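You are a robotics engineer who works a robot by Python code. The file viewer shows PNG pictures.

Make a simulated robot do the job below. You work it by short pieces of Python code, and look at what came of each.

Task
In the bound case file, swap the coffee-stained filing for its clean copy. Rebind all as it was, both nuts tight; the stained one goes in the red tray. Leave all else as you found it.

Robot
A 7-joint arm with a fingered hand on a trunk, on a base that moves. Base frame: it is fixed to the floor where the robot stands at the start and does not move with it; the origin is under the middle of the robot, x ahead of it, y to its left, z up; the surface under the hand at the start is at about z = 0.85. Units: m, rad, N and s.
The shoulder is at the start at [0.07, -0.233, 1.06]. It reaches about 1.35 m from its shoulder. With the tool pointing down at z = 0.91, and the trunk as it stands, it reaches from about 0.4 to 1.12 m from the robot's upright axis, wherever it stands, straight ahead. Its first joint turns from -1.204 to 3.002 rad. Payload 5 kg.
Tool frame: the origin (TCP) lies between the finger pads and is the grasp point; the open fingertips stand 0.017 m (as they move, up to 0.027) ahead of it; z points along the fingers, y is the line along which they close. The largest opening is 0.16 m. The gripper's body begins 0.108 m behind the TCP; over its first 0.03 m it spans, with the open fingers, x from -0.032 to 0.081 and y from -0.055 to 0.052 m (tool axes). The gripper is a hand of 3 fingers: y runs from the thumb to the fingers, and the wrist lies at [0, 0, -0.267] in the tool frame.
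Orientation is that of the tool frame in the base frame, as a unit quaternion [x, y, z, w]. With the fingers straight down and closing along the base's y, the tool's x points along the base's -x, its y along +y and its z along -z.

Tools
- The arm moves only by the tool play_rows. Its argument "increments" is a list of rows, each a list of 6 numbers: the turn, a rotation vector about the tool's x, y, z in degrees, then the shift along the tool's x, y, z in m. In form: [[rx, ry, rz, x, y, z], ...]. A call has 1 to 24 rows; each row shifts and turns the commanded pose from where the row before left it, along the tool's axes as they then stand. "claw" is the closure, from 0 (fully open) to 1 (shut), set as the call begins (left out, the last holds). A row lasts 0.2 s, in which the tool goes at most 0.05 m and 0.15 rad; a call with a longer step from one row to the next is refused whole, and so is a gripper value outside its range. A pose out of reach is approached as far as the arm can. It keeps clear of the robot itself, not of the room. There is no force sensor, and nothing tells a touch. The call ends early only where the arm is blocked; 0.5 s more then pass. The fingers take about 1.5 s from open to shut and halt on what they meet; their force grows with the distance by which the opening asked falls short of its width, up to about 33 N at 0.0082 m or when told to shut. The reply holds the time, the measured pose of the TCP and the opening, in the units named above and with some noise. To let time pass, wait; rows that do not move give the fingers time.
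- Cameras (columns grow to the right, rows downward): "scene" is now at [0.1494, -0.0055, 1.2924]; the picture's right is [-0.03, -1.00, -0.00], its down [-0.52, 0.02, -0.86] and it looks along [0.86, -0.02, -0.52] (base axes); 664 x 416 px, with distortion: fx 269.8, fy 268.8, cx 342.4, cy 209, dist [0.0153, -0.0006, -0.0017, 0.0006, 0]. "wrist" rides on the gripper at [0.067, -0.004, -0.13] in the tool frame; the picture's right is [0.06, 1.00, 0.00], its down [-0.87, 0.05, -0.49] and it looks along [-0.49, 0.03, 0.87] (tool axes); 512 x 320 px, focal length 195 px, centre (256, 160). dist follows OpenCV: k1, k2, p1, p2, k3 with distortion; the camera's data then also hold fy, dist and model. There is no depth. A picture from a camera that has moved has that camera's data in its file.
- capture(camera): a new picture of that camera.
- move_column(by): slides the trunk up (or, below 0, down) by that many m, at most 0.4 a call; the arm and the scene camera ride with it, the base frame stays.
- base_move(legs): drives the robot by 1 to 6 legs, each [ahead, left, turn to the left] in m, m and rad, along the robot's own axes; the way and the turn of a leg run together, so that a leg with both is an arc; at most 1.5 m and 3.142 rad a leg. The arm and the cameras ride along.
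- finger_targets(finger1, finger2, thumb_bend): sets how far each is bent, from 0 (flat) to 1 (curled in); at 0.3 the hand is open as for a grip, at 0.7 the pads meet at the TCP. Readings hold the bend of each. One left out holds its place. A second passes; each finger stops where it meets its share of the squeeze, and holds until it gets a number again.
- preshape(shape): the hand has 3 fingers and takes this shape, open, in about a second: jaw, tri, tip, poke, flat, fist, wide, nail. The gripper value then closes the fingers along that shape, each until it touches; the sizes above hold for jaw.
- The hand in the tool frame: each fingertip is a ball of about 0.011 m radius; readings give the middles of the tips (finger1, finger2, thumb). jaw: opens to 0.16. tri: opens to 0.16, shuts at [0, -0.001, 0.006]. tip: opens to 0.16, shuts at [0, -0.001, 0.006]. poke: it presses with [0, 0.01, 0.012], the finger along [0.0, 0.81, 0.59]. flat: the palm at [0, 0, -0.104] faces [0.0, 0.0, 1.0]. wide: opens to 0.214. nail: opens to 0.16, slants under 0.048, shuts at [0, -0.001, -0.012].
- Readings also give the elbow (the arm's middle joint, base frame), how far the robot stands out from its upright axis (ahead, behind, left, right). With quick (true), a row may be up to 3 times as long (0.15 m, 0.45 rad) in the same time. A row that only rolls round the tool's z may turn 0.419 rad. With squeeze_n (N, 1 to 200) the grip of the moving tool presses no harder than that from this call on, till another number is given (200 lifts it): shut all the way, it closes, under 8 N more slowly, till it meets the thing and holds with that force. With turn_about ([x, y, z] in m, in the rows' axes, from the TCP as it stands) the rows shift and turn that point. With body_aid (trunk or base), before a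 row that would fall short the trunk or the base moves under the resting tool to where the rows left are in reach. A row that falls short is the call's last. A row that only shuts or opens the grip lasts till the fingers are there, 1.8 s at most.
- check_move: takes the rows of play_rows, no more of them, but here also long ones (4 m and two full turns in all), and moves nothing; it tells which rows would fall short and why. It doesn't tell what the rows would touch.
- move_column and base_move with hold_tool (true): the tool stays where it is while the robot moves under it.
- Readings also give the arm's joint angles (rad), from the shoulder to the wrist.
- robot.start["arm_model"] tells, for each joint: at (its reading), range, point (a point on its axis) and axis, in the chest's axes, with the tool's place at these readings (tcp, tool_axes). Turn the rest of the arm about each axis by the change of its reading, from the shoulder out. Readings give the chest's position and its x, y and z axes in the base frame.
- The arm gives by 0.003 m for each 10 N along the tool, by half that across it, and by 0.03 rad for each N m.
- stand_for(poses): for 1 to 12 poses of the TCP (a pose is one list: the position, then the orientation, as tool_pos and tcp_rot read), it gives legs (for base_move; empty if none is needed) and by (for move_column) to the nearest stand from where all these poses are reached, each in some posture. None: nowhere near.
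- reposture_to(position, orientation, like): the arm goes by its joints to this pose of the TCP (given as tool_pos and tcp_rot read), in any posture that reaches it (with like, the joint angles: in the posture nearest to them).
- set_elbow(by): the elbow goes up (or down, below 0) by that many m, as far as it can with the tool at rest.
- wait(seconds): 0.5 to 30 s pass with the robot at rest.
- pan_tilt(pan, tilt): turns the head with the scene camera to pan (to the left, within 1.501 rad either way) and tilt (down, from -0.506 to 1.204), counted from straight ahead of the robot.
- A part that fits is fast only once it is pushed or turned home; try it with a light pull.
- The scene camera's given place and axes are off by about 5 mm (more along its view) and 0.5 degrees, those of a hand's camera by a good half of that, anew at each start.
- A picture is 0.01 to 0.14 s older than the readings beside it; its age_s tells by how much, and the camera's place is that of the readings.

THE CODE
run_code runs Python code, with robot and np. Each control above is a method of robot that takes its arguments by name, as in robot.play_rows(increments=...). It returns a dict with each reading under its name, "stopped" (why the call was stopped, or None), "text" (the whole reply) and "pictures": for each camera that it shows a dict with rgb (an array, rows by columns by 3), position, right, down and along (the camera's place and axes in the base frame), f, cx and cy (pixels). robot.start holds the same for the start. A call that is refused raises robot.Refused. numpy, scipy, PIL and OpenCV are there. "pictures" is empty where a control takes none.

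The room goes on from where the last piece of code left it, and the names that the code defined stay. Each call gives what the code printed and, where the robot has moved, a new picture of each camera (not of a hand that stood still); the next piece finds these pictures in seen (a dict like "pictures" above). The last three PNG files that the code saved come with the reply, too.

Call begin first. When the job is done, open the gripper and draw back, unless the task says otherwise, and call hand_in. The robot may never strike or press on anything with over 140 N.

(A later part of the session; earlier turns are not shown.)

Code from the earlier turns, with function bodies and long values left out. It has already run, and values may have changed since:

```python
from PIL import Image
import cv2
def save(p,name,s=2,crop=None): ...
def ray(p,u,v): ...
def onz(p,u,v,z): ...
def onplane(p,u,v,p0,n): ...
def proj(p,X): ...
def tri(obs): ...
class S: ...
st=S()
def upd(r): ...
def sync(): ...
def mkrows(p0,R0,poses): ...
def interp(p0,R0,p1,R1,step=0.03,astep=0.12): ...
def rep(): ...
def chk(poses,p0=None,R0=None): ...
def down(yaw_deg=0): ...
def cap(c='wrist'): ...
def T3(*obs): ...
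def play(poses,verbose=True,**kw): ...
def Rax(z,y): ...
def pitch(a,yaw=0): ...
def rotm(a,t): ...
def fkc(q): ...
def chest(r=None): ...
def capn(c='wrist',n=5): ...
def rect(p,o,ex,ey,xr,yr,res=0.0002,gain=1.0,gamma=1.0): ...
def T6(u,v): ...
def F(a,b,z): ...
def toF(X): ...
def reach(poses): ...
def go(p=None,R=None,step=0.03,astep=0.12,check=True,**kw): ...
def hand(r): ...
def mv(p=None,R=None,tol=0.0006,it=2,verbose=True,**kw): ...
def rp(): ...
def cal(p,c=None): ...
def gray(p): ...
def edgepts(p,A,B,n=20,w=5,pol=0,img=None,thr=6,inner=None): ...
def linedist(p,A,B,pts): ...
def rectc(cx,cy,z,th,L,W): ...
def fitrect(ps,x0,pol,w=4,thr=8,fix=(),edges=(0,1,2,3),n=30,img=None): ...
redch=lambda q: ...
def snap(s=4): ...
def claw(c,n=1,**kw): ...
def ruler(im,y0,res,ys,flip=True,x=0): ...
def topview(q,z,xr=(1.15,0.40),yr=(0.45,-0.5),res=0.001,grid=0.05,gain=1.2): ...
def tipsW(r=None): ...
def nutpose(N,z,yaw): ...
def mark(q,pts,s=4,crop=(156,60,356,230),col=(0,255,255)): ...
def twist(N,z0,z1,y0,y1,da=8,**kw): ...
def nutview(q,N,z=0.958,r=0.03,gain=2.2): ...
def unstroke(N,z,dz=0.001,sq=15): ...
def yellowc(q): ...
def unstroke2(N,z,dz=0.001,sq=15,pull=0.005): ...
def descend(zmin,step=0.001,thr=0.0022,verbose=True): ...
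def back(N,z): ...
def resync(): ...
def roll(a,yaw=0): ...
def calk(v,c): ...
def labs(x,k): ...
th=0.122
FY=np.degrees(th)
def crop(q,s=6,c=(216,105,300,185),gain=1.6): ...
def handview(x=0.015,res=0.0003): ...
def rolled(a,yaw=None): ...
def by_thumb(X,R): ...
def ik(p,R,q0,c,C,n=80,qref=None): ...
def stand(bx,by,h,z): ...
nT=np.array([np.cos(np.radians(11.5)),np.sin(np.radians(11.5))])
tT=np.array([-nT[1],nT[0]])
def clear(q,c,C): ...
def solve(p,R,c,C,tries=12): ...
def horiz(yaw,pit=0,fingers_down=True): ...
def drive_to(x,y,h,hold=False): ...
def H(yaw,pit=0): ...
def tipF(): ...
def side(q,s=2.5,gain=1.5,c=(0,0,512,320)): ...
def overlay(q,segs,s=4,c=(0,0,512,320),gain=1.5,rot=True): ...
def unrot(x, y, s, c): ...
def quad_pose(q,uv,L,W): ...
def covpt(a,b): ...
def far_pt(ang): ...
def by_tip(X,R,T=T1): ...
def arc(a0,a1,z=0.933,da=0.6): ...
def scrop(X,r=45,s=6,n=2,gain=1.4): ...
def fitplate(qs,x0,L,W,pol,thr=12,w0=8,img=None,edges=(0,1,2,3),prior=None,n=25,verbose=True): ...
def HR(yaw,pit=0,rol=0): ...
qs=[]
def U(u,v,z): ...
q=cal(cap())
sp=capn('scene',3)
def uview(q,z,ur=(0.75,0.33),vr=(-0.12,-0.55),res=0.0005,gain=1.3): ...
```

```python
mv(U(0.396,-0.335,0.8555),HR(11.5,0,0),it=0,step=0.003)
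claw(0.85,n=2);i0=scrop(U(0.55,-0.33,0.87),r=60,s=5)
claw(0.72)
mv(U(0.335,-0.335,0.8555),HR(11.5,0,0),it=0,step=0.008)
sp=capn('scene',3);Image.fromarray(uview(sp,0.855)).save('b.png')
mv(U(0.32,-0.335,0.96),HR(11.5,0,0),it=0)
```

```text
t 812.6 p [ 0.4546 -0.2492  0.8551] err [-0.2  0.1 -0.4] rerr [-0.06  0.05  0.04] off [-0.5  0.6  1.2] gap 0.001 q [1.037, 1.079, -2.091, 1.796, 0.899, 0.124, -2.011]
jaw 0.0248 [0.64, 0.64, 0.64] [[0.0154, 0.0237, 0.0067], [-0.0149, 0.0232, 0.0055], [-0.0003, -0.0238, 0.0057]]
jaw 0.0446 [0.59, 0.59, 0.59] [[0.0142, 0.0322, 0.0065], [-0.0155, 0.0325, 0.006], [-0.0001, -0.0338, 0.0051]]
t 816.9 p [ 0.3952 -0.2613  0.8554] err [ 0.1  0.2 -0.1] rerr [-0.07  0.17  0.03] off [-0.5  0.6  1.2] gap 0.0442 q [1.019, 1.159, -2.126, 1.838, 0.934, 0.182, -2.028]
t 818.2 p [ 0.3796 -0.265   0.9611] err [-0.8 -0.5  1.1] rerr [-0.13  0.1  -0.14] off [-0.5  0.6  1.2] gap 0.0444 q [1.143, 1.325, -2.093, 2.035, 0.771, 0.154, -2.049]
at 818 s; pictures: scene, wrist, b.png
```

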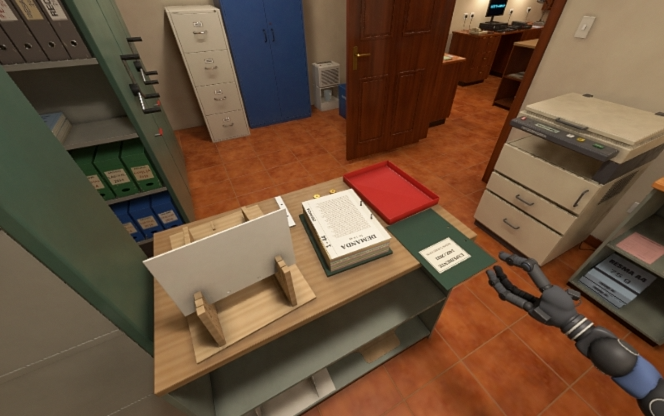

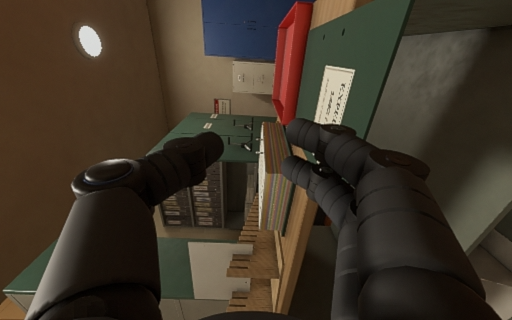

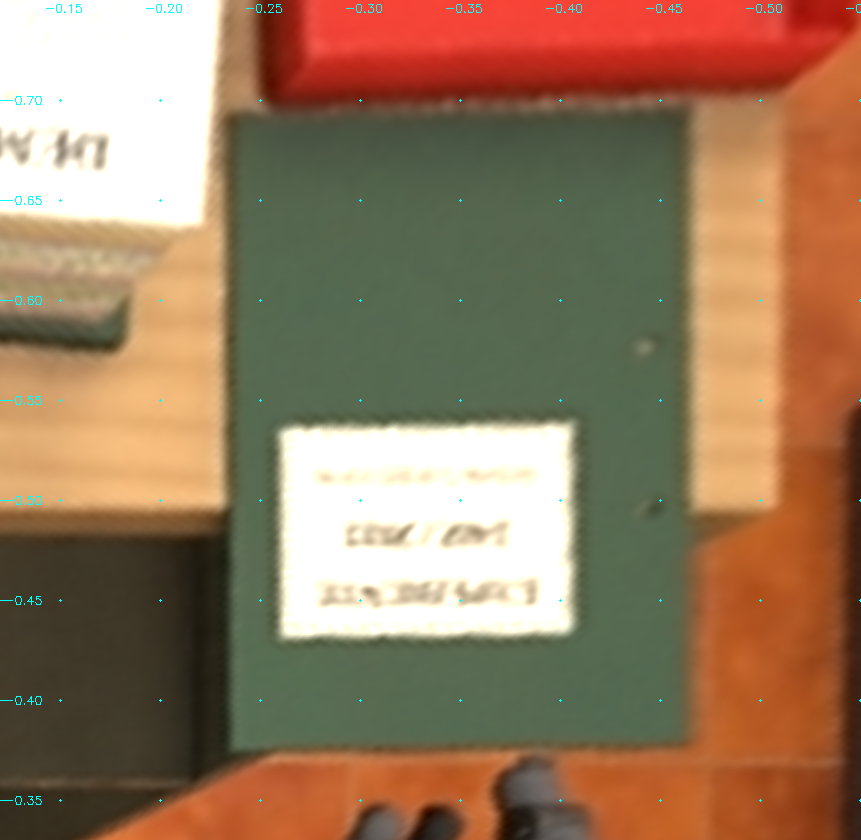

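```python
print(reach([([0.45,-0.1,1.08],H(7,0)),([0.52,0.0,1.10],H(7,45)),([0.54,0.0,1.12],down(97))])[1].split('\n')[0])
mv([0.45,-0.1,1.08],H(7,0),it=0);mv([0.52,0.0,1.10],H(7,45),it=0);mv([0.54,0.0,1.12],down(97),it=0);mv([0.62,0.0,1.12],down(7),it=0)
r=upd(robot.base_move(legs=[[0,0,0.5]],hold_tool=True));print(r['stopped'],r['robot x, y, heading']);resync()
drive_to(0.0,0.10,0.0,hold=True)
upd(robot.pan_tilt(pan=-0.1,tilt=0.75))
hand(upd(robot.preshape(shape='wide')))
mv(F(-0.03,0.093,1.06),down(FY),it=0);upd(robot.wait(seconds=0.5))
s1=cal(capn(n=2));save(s1,'a.png',3)
```

```text
every row is in reach
t 820.4 p [ 0.4465 -0.1005  1.0823] err [-3.5 -0.5  2.3] rerr [ 0.34  0.14 -0.12] off [-0.5  0.6  1.2] gap 0.0444 q [1.222, 1.159, -2.053, 2.381, 0.808, -0.36, -2.281]
t 823.0 p [0.5181 0.0005 1.0999] err [-1.9  0.5 -0.1] rerr [-0.    0.19 -0.24] off [-0.5  0.6  1.2] gap 0.0447 q [1.824, 0.731, -1.866, 2.372, -0.874, -0.6, -0.714]
t 825.0 p [ 0.5379 -0.0001  1.1198] err [-2.1 -0.1 -0.2] rerr [-0.1   0.24 -0.11] off [-0.5  0.6  1.2] gap 0.0447 q [2.03, 0.363, -1.937, 1.899, -1.251, 0.34, -0.681]
t 828.8 p [0.6185 0.0003 1.1198] err [-1.5  0.3 -0.2] rerr [-0.14  0.34 -0.  ] off [-0.5  0.6  1.2] gap 0.0447 q [2.028, 0.253, -1.979, 1.679, -1.244, 0.407, 0.78]
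None [-0.071, 0.3473, -0.004]
None {} [0.0004, 0.0948, -0.003] [0.665, 0.28, 0.28, 0.591]
wide 0.174 [0.11, 0.11, 0.34] [[0.015, 0.1146, -0.0093], [-0.0149, 0.115, -0.0089], [-0.0001, -0.1147, -0.0113]]
t 843.7 p [0.6963 0.0835 1.0592] err [-0.6  0.8 -0.8] rerr [ 0.11  0.12 -0.11] off [0. 0. 0.] gap 0.2135 q [2.002, 0.344, -2.014, 1.915, -1.166, 0.283, 1.41]
at 844 s; pictures: scene, wrist, a.png
```

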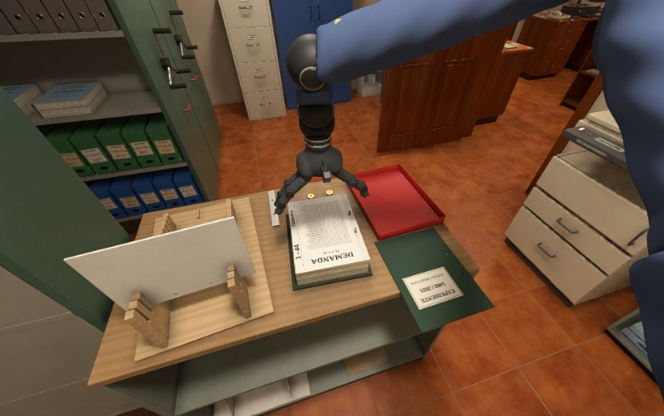

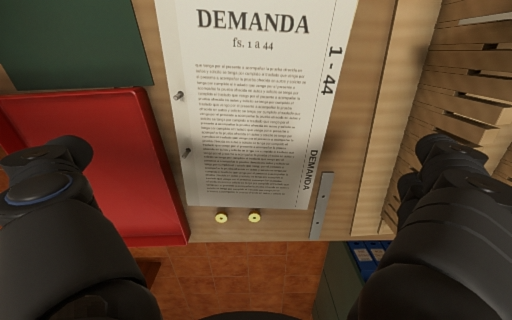

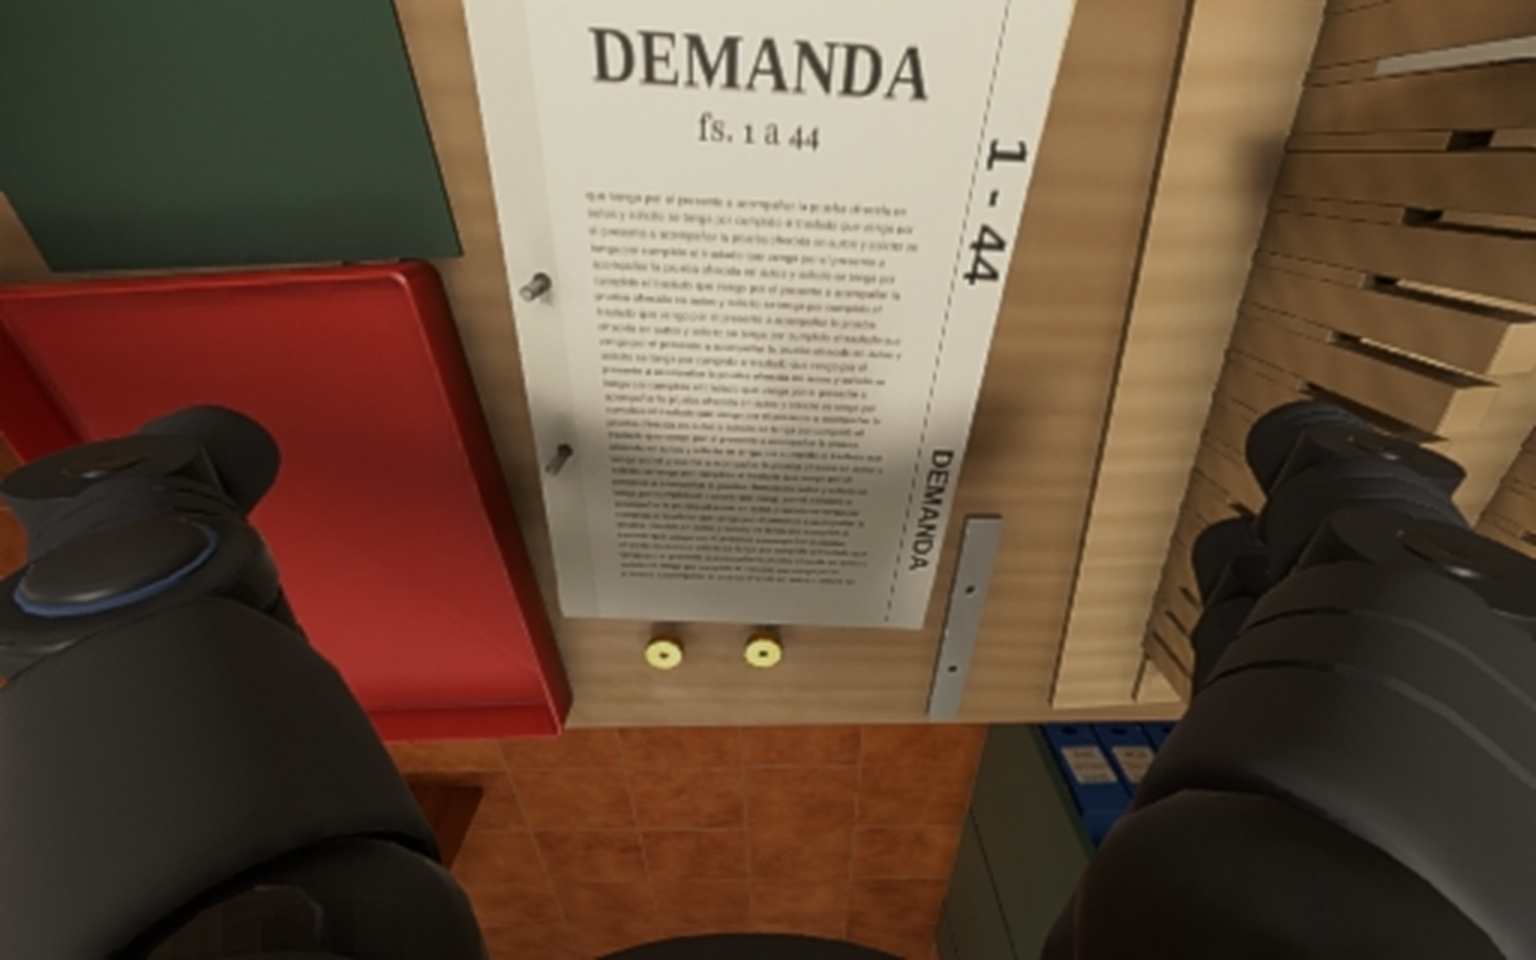

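```python
bluech=lambda q:q.get('f32',q['rgb'].astype(np.float32))[...,2]
SH=fitrect([s1],np.r_[F(0,0.093,0.9305),th,0.297,0.21],1,img=bluech,fix=(4,5),edges=(0,1,2));print(toF(SH[:3]))
def gpose(C,ztop,yaw,h=-0.0015,rol=0.5):
    R=rolled(rol,yaw); return np.array([C[0],C[1],ztop+h])-R.apply([0,-0.0005,-0.0112]),R
p,R=gpose(SH,0.927,np.degrees(SH[3]))
mv(p+[0,0,0.03],R,it=1);mv(p,R,it=2,step=0.005);hand(st.r);print(tipF())
qs=[cal(cap())]
claw(0.3,n=3,squeeze_n=15);hand(upd(robot.wait(seconds=1)));rp();print(tipF());qs.append(cal(cap()))
for k in range(3):
    mv(st.dp+[0,0,0.003],it=0,step=0.0015);hand(st.r);print(tipF())
qs.append(cal(cap()))
Image.fromarray(np.vstack([crop(q,s=3,c=(0,70,512,220),gain=1.3) for q in qs])).save('a.png')
```

```text
fit [0.7251 0.0845 0.9313 0.1308 0.297  0.21  ] deg 7.49 med 0.1 93
[-0.0018  0.0914  0.9313]
t 846.1 p [0.727  0.0838 0.9446] err [ 2.  -1.3  0.3] rerr [ 0.08 -0.03  0.08] off [ 2.6 -0.4  2.2] gap 0.2136 q [1.848, 0.312, -2.08, 1.808, -1.094, 0.157, 1.332]
t 848.7 p [0.7237 0.0845 0.9135] err [-1.3 -0.6 -0.8] rerr [ 0.08 -0.03  0.08] off [-0.8 -1.1  0.7] gap 0.2136 q [1.817, 0.304, -2.105, 1.801, -1.066, 0.124, 1.33]
wide 0.2136 [0.08, 0.08, 0.0] [[0.015, 0.1182, -0.0113], [-0.0153, 0.1195, -0.0112], [-0.0003, -0.1186, -0.015]]
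[[-0.0194  0.2095  0.926 ]
 [ 0.0109  0.2111  0.9259]
 [-0.0017 -0.0272  0.9273]]
wide 0.2096 [0.11, 0.11, 0.0] [[0.0144, 0.1151, -0.0096], [-0.014, 0.1147, -0.0084], [0.0006, -0.1147, -0.0122]]
wide 0.2097 [0.11, 0.11, 0.0] [[0.0144, 0.1151, -0.0096], [-0.014, 0.1147, -0.0084], [0.0006, -0.1147, -0.0122]]
t 850.9 p [0.7242 0.0842 0.9143] err [-0.8 -0.9 -0. ] rerr [-0.04 -0.04  0.08] off [-0.8 -1.1  0.7] gap 0.2097 q [1.819, 0.304, -2.105, 1.799, -1.068, 0.124, 1.332]
[[-0.0183  0.2061  0.9248]
 [ 0.0101  0.206   0.9236]
 [-0.0022 -0.0236  0.9256]]
t 851.8 p [0.7244 0.0836 0.9161] err [-0.6 -1.5 -1.2] rerr [ 0.08 -0.03  0.08] off [-0.8 -1.1  0.7] gap 0.2093 q [1.82, 0.305, -2.101, 1.803, -1.07, 0.127, 1.33]
wide 0.2093 [0.11, 0.11, 0.0] [[0.0148, 0.114, -0.0095], [-0.0143, 0.1138, -0.009], [0.0006, -0.1147, -0.0122]]
[[-0.0185  0.2043  0.9267]
 [ 0.0106  0.2044  0.9262]
 [-0.002  -0.0242  0.9272]]
t 852.4 p [0.7246 0.0854 0.9194] err [-0.4  0.3 -0.9] rerr [ 0.08 -0.03  0.08] off [-0.8 -1.1  0.7] gap 0.2089 q [1.824, 0.307, -2.1, 1.805, -1.072, 0.129, 1.33]
wide 0.2089 [0.12, 0.12, 0.0] [[0.0148, 0.114, -0.0095], [-0.0143, 0.1138, -0.009], [0.0006, -0.1147, -0.0122]]
[[-0.0181  0.2061  0.93  ]
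 [ 0.011   0.2062  0.9295]
 [-0.0016 -0.0225  0.9305]]
t 853.1 p [0.7247 0.0854 0.9217] err [-0.3  0.3 -1.6] rerr [ 0.08 -0.03  0.08] off [-0.8 -1.1  0.7] gap 0.2089 q [1.826, 0.307, -2.096, 1.805, -1.075, 0.133, 1.332]
wide 0.2089 [0.12, 0.12, 0.0] [[0.0148, 0.114, -0.0095], [-0.0143, 0.1138, -0.009], [0.0006, -0.1147, -0.0122]]
[[-0.018   0.2061  0.9323]
 [ 0.0111  0.2062  0.9318]
 [-0.0015 -0.0225  0.9328]]
at 853 s; pictures: scene, wrist, a.png
```

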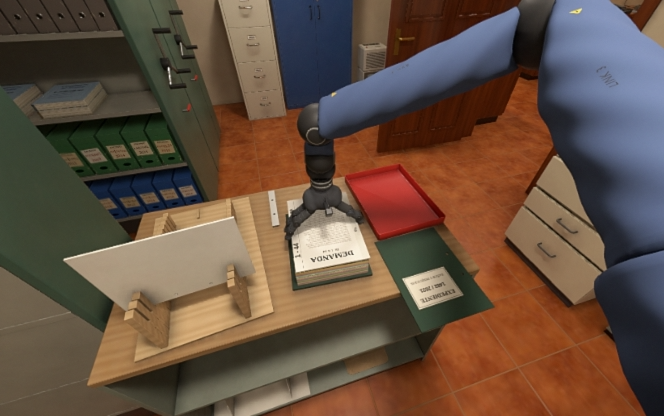

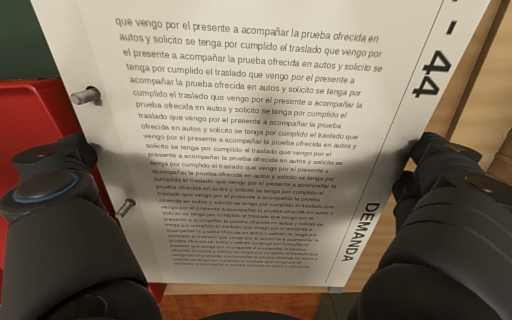

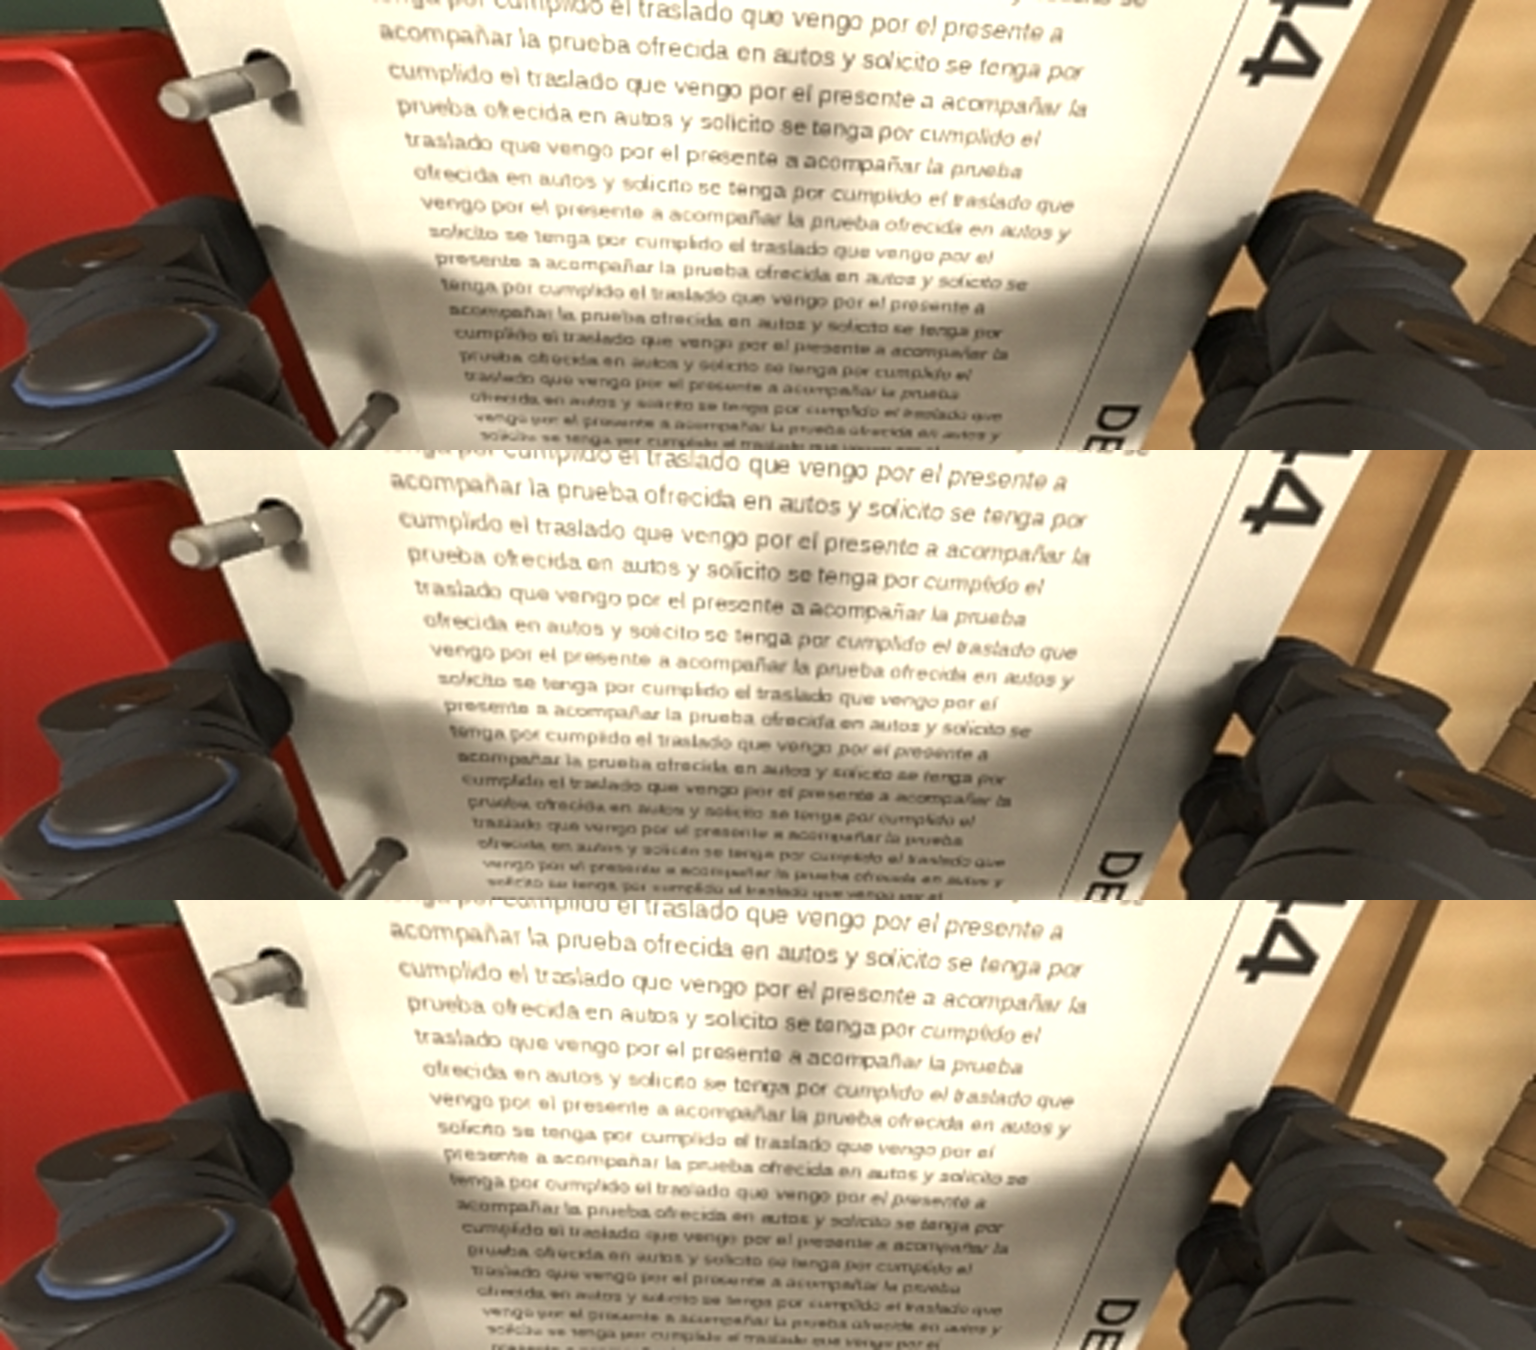

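```python
import inspect
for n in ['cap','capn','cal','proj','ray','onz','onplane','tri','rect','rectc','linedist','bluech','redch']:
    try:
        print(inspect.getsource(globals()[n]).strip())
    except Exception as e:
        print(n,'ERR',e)
q=cal(capn(n=2)); save(q,'w.png',s=2.5); s_=capn('scene',2); save(s_,'s.png',s=2)
print({k:v for k,v in st.r.items() if k not in('pictures','text')})
```

```text
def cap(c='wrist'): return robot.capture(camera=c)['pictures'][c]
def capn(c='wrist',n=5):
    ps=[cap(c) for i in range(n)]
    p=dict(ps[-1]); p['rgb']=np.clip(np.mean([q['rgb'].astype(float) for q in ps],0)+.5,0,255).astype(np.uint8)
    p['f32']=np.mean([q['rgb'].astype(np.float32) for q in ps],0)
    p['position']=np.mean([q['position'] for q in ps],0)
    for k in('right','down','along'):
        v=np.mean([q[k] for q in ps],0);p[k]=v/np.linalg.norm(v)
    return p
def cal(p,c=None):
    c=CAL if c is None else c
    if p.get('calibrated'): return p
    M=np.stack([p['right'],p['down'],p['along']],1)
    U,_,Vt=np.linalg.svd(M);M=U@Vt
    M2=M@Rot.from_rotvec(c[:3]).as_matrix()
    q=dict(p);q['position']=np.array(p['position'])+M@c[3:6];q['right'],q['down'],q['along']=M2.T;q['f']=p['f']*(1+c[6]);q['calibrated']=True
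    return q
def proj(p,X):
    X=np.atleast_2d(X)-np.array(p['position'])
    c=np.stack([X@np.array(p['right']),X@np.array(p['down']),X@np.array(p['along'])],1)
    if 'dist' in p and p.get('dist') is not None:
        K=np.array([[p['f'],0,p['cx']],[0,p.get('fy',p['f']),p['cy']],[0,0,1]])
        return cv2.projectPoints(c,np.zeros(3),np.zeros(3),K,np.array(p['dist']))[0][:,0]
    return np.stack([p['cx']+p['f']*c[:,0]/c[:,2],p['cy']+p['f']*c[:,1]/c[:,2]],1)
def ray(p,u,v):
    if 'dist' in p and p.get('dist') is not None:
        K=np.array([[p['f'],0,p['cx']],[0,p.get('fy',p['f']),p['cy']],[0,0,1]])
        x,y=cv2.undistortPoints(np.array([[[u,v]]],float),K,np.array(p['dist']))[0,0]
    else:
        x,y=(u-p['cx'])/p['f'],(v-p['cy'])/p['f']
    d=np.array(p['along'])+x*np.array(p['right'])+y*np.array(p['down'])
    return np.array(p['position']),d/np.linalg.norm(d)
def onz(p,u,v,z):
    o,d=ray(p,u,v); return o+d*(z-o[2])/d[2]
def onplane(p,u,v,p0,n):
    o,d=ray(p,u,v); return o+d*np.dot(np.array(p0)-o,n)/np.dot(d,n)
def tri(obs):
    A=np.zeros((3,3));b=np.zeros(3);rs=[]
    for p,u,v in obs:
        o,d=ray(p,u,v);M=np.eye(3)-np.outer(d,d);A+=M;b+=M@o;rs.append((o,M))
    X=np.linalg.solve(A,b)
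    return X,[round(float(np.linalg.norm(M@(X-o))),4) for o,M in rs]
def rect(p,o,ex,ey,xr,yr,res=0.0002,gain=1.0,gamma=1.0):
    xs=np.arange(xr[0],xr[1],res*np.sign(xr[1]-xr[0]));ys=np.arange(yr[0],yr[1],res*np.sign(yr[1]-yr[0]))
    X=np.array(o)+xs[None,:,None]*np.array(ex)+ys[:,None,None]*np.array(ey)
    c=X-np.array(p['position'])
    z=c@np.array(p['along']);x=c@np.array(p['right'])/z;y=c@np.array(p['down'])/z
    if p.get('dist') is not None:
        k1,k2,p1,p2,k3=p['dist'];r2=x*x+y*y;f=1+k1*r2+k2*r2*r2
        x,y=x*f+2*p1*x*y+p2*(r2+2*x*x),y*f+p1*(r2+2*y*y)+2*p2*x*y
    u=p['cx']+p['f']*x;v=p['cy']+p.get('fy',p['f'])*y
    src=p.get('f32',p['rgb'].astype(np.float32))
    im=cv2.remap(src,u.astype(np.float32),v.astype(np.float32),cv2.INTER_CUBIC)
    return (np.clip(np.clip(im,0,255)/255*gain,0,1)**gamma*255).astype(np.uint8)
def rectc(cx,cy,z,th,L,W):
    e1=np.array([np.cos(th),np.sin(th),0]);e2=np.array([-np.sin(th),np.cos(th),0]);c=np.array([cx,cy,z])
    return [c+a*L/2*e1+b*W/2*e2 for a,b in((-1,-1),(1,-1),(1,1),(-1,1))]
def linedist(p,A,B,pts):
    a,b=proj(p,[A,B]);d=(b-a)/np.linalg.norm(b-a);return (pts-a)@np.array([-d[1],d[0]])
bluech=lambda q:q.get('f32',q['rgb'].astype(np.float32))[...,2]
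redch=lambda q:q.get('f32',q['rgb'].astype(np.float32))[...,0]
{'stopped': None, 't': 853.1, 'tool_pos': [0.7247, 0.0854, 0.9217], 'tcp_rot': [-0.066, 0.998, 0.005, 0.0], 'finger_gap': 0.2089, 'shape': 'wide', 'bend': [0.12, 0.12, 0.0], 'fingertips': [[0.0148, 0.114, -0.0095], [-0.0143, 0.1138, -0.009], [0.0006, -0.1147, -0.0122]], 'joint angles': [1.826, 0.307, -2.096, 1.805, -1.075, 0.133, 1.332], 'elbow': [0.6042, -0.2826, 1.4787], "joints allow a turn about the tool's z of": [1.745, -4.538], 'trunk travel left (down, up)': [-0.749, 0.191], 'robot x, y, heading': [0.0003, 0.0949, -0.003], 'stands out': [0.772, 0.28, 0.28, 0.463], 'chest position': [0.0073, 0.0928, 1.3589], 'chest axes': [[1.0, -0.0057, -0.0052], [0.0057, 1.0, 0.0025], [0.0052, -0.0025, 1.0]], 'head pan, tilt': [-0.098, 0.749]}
at 853 s; pictures: w.png, s.png
```

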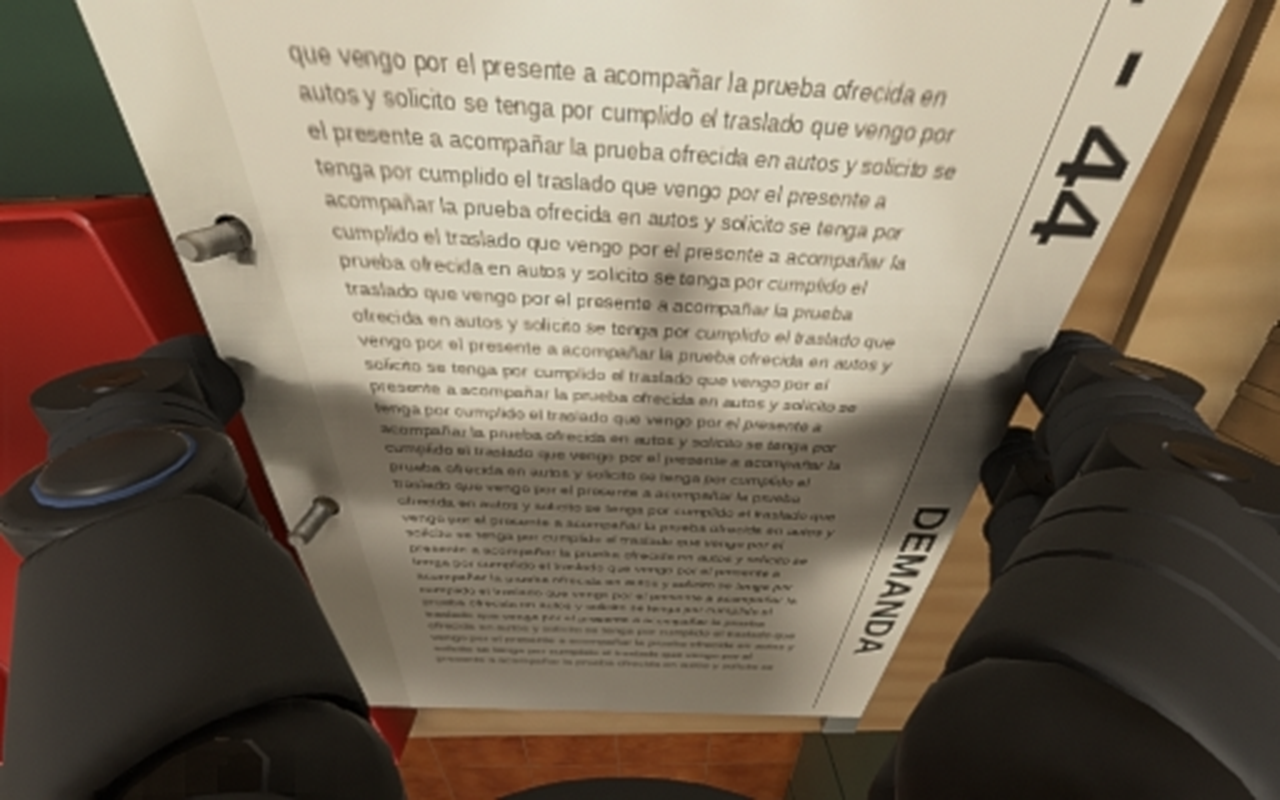

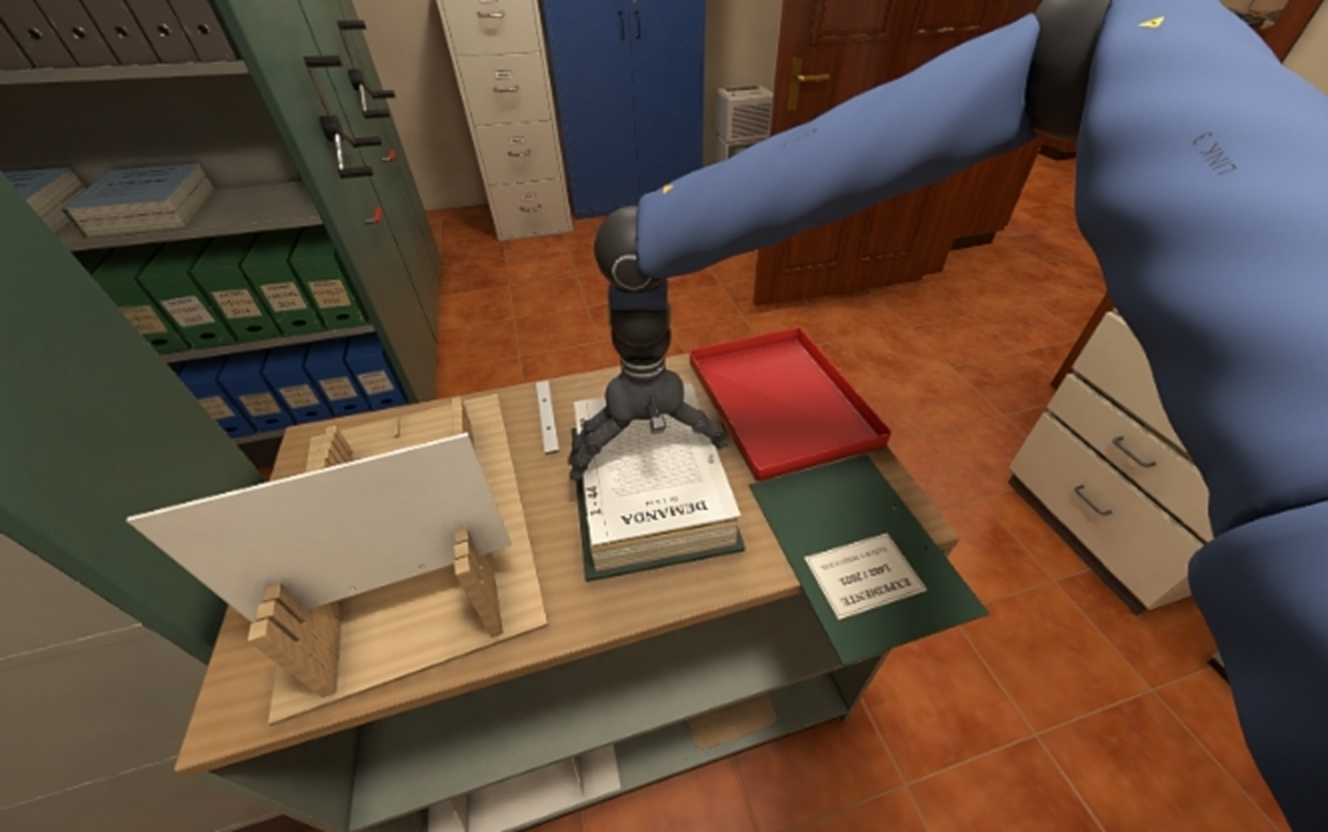

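```python
LOG15=[]
p0=st.dp.copy();print(p0,st.off)
ims=[]
for dz in (0,0.005,0.010,0.014,0.020):
    if dz: mv(p0+[0,0,dz],it=0,step=0.002)
    q=cal(capn(n=3));LOG15.append((q,st.p.copy(),st.R,np.array(st.r['fingertips'])));hand(st.r)
    ims.append(crop(q,s=3,c=(50,60,170,240),gain=1.3))
save(np.hstack(ims),'w.png',s=1)
save(scrop(F(-0.1,0.09,0.93),r=60,s=7),'s.png',s=1)
```

```text
[0.725  0.0851 0.9233] [-0.0008 -0.0011  0.0007]
wide 0.2089 [0.12, 0.12, 0.0] [[0.0148, 0.114, -0.0095], [-0.0143, 0.1138, -0.009], [0.0006, -0.1147, -0.0122]]
t 854.0 p [0.7243 0.086  0.9269] err [-0.7  0.9 -1.4] rerr [-0.27  0.06 -0.04] off [-0.8 -1.1  0.7] gap 0.2088 q [1.834, 0.304, -2.093, 1.806, -1.086, 0.141, 1.335]
wide 0.2088 [0.12, 0.12, 0.0] [[0.0148, 0.114, -0.0095], [-0.0143, 0.1138, -0.009], [0.0006, -0.1147, -0.0122]]
t 854.9 p [0.724  0.0847 0.9349] err [-1.  -0.4  1.6] rerr [-0.39  0.06 -0.04] off [-0.8 -1.1  0.7] gap 0.2088 q [1.84, 0.305, -2.089, 1.806, -1.091, 0.147, 1.335]
wide 0.2088 [0.12, 0.12, 0.0] [[0.0148, 0.114, -0.0095], [-0.0143, 0.1138, -0.009], [0.0006, -0.1147, -0.0122]]
t 855.6 p [0.7245 0.0841 0.9375] err [-0.5 -1.   0.2] rerr [-0.39  0.06 -0.04] off [-0.8 -1.1  0.7] gap 0.2088 q [1.845, 0.305, -2.094, 1.808, -1.087, 0.152, 1.337]
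wide 0.2088 [0.12, 0.12, 0.0] [[0.0148, 0.114, -0.0095], [-0.0143, 0.1138, -0.009], [0.0006, -0.1147, -0.0122]]
t 856.5 p [0.7248 0.0831 0.9448] err [-0.2 -2.   1.5] rerr [-0.39  0.06 -0.04] off [-0.8 -1.1  0.7] gap 0.2083 q [1.852, 0.307, -2.087, 1.812, -1.093, 0.157, 1.337]
wide 0.2083 [0.13, 0.12, 0.0] [[0.0156, 0.1132, -0.0078], [-0.0144, 0.1129, -0.0078], [0.0004, -0.1164, -0.0128]]
at 857 s; pictures: scene, wrist, w.png, s.png
```

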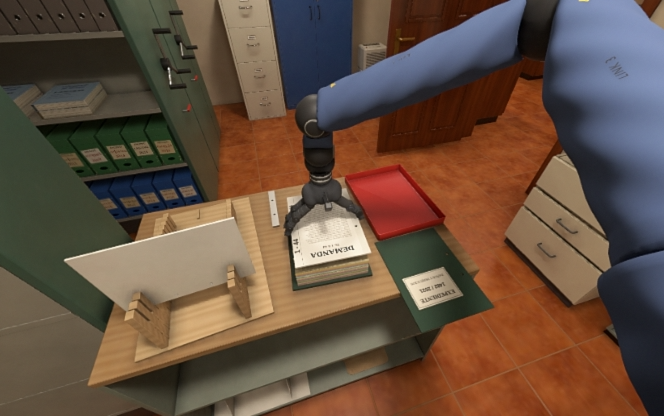

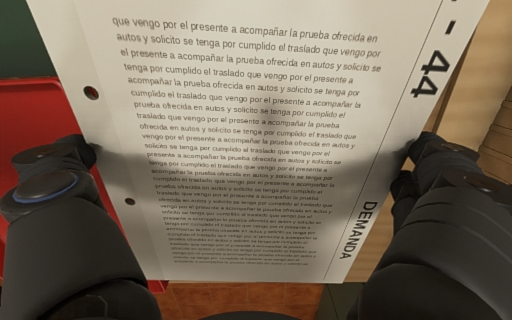

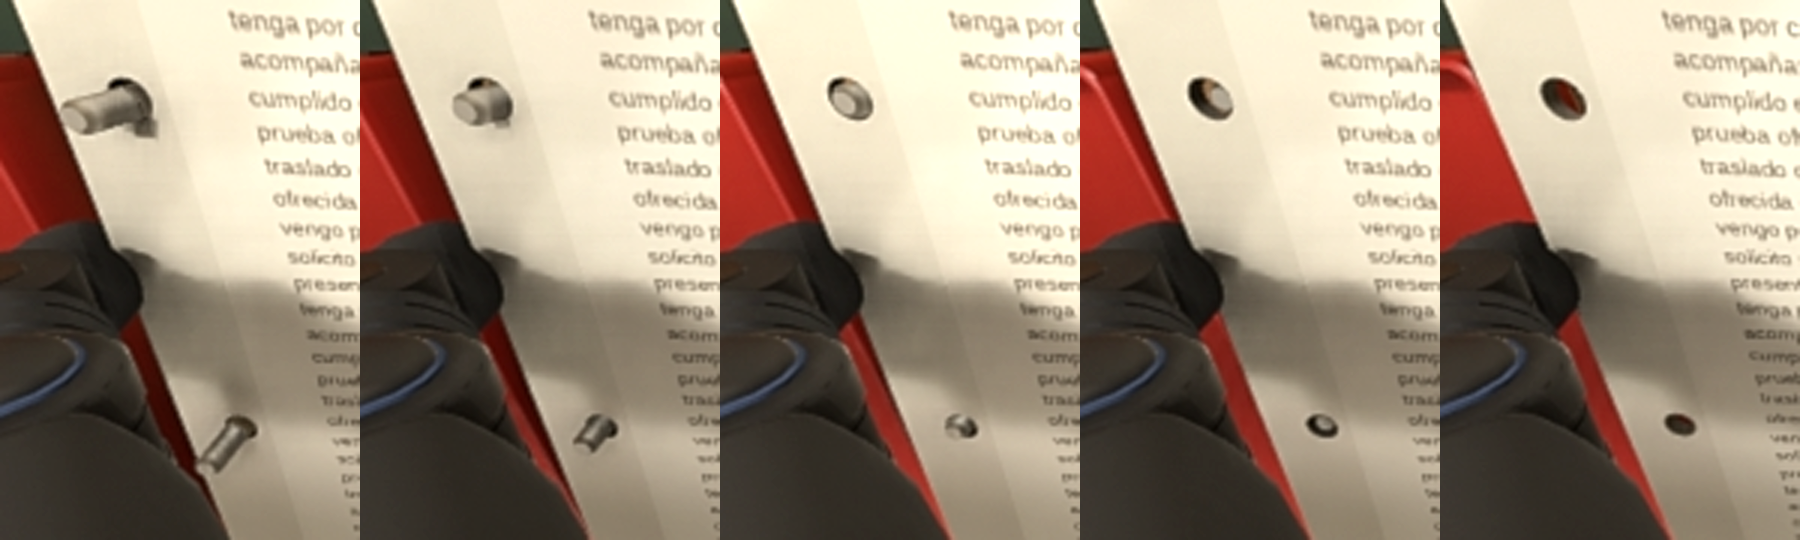

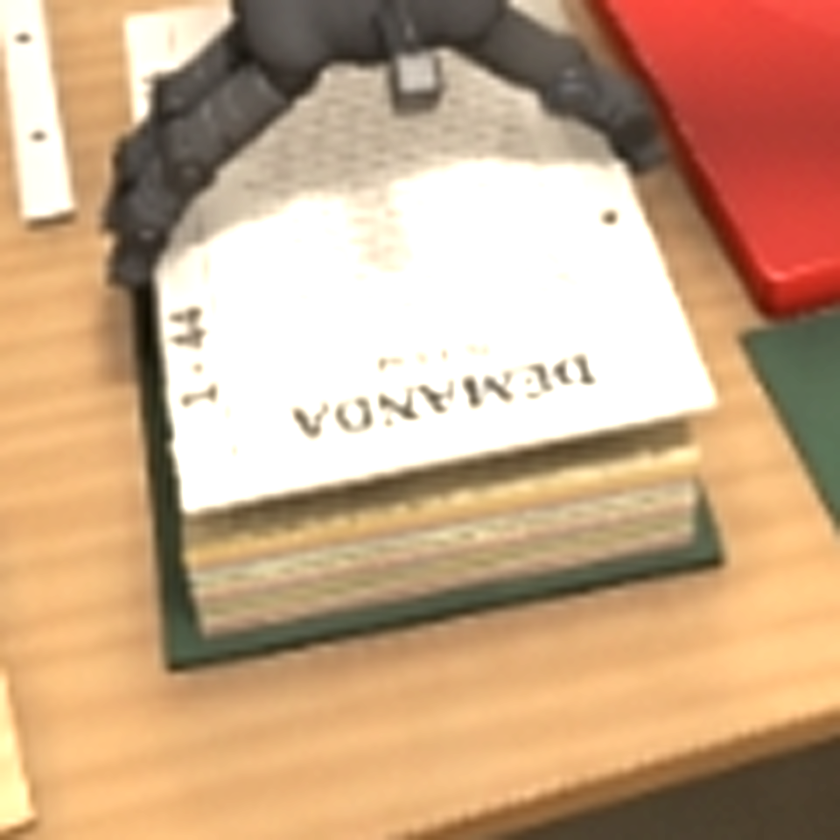

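```python
mv(st.dp+[0,0,0.02],it=0,step=0.005);hand(st.r)
q0=cal(capn(n=2))
upd(robot.wait(seconds=3));hand(st.r)
q1=cal(capn(n=2))
save(np.hstack([crop(q,s=2,c=(0,0,512,320),gain=1.1) for q in (q0,q1)]),'w.png',s=1)
s_=capn('scene',3)
save(crop(s_,s=8,c=(330,150,460,250),gain=1.2),'s.png',s=1)
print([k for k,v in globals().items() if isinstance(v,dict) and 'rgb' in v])
```

```text
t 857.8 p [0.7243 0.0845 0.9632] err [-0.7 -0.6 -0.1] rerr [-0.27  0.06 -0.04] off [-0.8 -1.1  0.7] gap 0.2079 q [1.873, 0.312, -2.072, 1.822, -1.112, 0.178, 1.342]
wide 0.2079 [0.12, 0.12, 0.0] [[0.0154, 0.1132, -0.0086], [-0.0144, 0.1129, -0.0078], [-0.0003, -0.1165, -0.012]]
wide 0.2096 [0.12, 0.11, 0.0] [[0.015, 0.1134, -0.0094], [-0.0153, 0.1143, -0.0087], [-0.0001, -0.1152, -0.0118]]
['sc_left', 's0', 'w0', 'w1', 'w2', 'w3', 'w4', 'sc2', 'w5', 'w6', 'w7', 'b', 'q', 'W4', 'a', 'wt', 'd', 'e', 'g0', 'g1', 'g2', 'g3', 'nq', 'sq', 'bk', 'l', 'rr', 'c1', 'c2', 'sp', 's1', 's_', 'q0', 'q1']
at 861 s; pictures: scene, wrist, s.png
```

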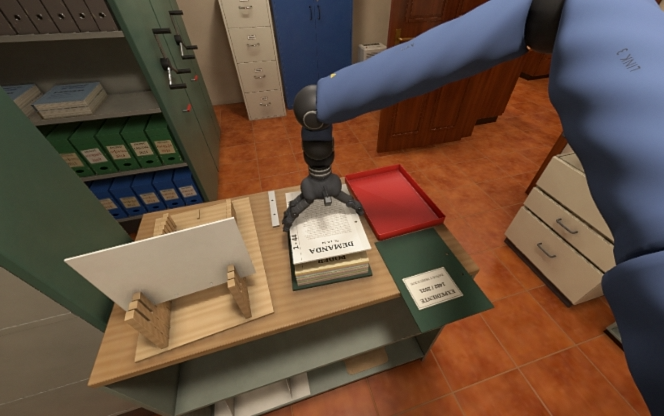

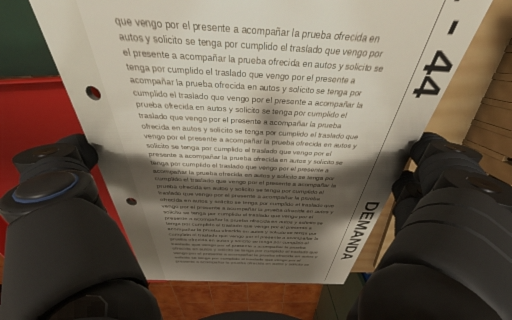

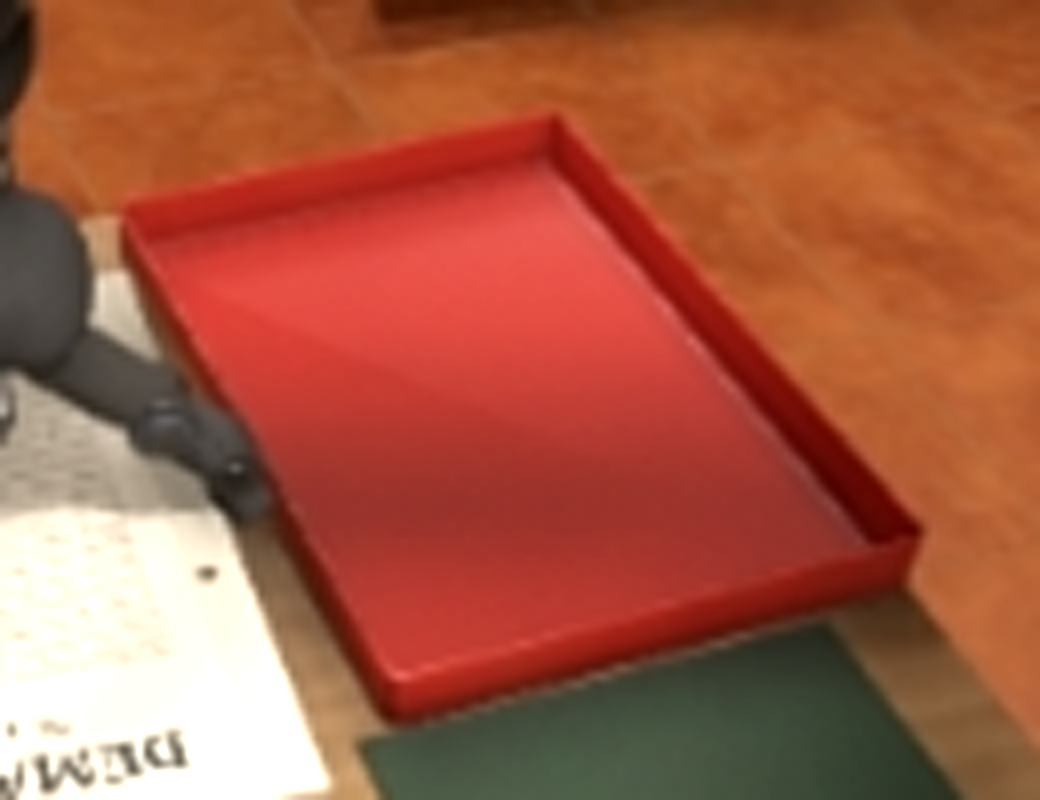

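```python
pts=[(396,680),(922,532),(556,112),(121,210)]
cs=[onz(s_,330+(u+.5)/8-.5,150+(v+.5)/8-.5,0.881) for u,v in pts]
print(np.round(cs,4),[round(float(np.linalg.norm(cs[i]-cs[(i+1)%4])),4) for i in range(4)])
print('cover corner',onz(s_,330+(357.5)/8-.5,150+(743.5)/8-.5,0.857),U(0.527+0.1555,-0.335+0.1125,0.857))
TC=np.array([0.917,-0.179,0]);TY=13.0
tx=np.array([np.cos(np.radians(TY)),np.sin(np.radians(TY)),0]);ty=np.array([-tx[1],tx[0],0])
def T(a,b,z): return TC+a*tx+b*ty+np.array([0,0,z])
def toT(X): X=np.array(X)-TC;return np.array([X@tx,X@ty,X[2]])
for a in(-0.125,0.125):
    for z in(0.97,0.87):
        print(a,z,reach([(T(a,0,z),rolled(0.5,103))])[0])
mv(T(-0.125,0,0.97),rolled(0.5,40),it=0,step=0.012,astep=0.05);hand(st.r)
qa=cal(capn(n=2))
mv(T(-0.125,0,0.96),rolled(0.5,103),it=0,step=0.012,astep=0.06);hand(st.r)
qb=cal(capn(n=2))
save(qa,'a.png',s=2);save(qb,'b.png',s=2)
```

```text
[[ 0.7365 -0.1032  0.881 ]
 [ 0.7994 -0.3584  0.881 ]
 [ 1.1507 -0.2804  0.881 ]
 [ 1.084  -0.0239  0.881 ]] [0.2628, 0.3599, 0.2651, 0.3565]
cover corner [ 0.7234 -0.0858  0.857 ] [ 0.7132 -0.082   0.857 ]
-0.125 0.97 True
-0.125 0.87 True
0.125 0.97 True
0.125 0.87 True
t 866.8 p [ 0.7956 -0.2088  0.968 ] err [ 0.4 -1.7 -2. ] rerr [-0.17 -0.24 -0.48] off [-0.8 -1.1  0.7] gap 0.2077 q [1.927, 0.689, -2.197, 1.723, -1.141, 0.209, 0.297]
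wide 0.2077 [0.12, 0.12, 0.0] [[0.0146, 0.1126, -0.0081], [-0.0151, 0.1139, -0.0087], [-0.0001, -0.1158, -0.0117]]
t 871.0 p [ 0.7945 -0.2072  0.961 ] err [-0.7 -0.1  1. ] rerr [-0.19  0.05 -0.18] off [-0.8 -1.1  0.7] gap 0.2082 q [1.913, 0.682, -2.194, 1.712, -1.148, 0.206, -0.81]
wide 0.2082 [0.12, 0.12, 0.0] [[0.0146, 0.1126, -0.0081], [-0.0151, 0.1139, -0.0087], [0.0, -0.1148, -0.012]]
at 871 s; pictures: scene, wrist, a.png, b.png
```

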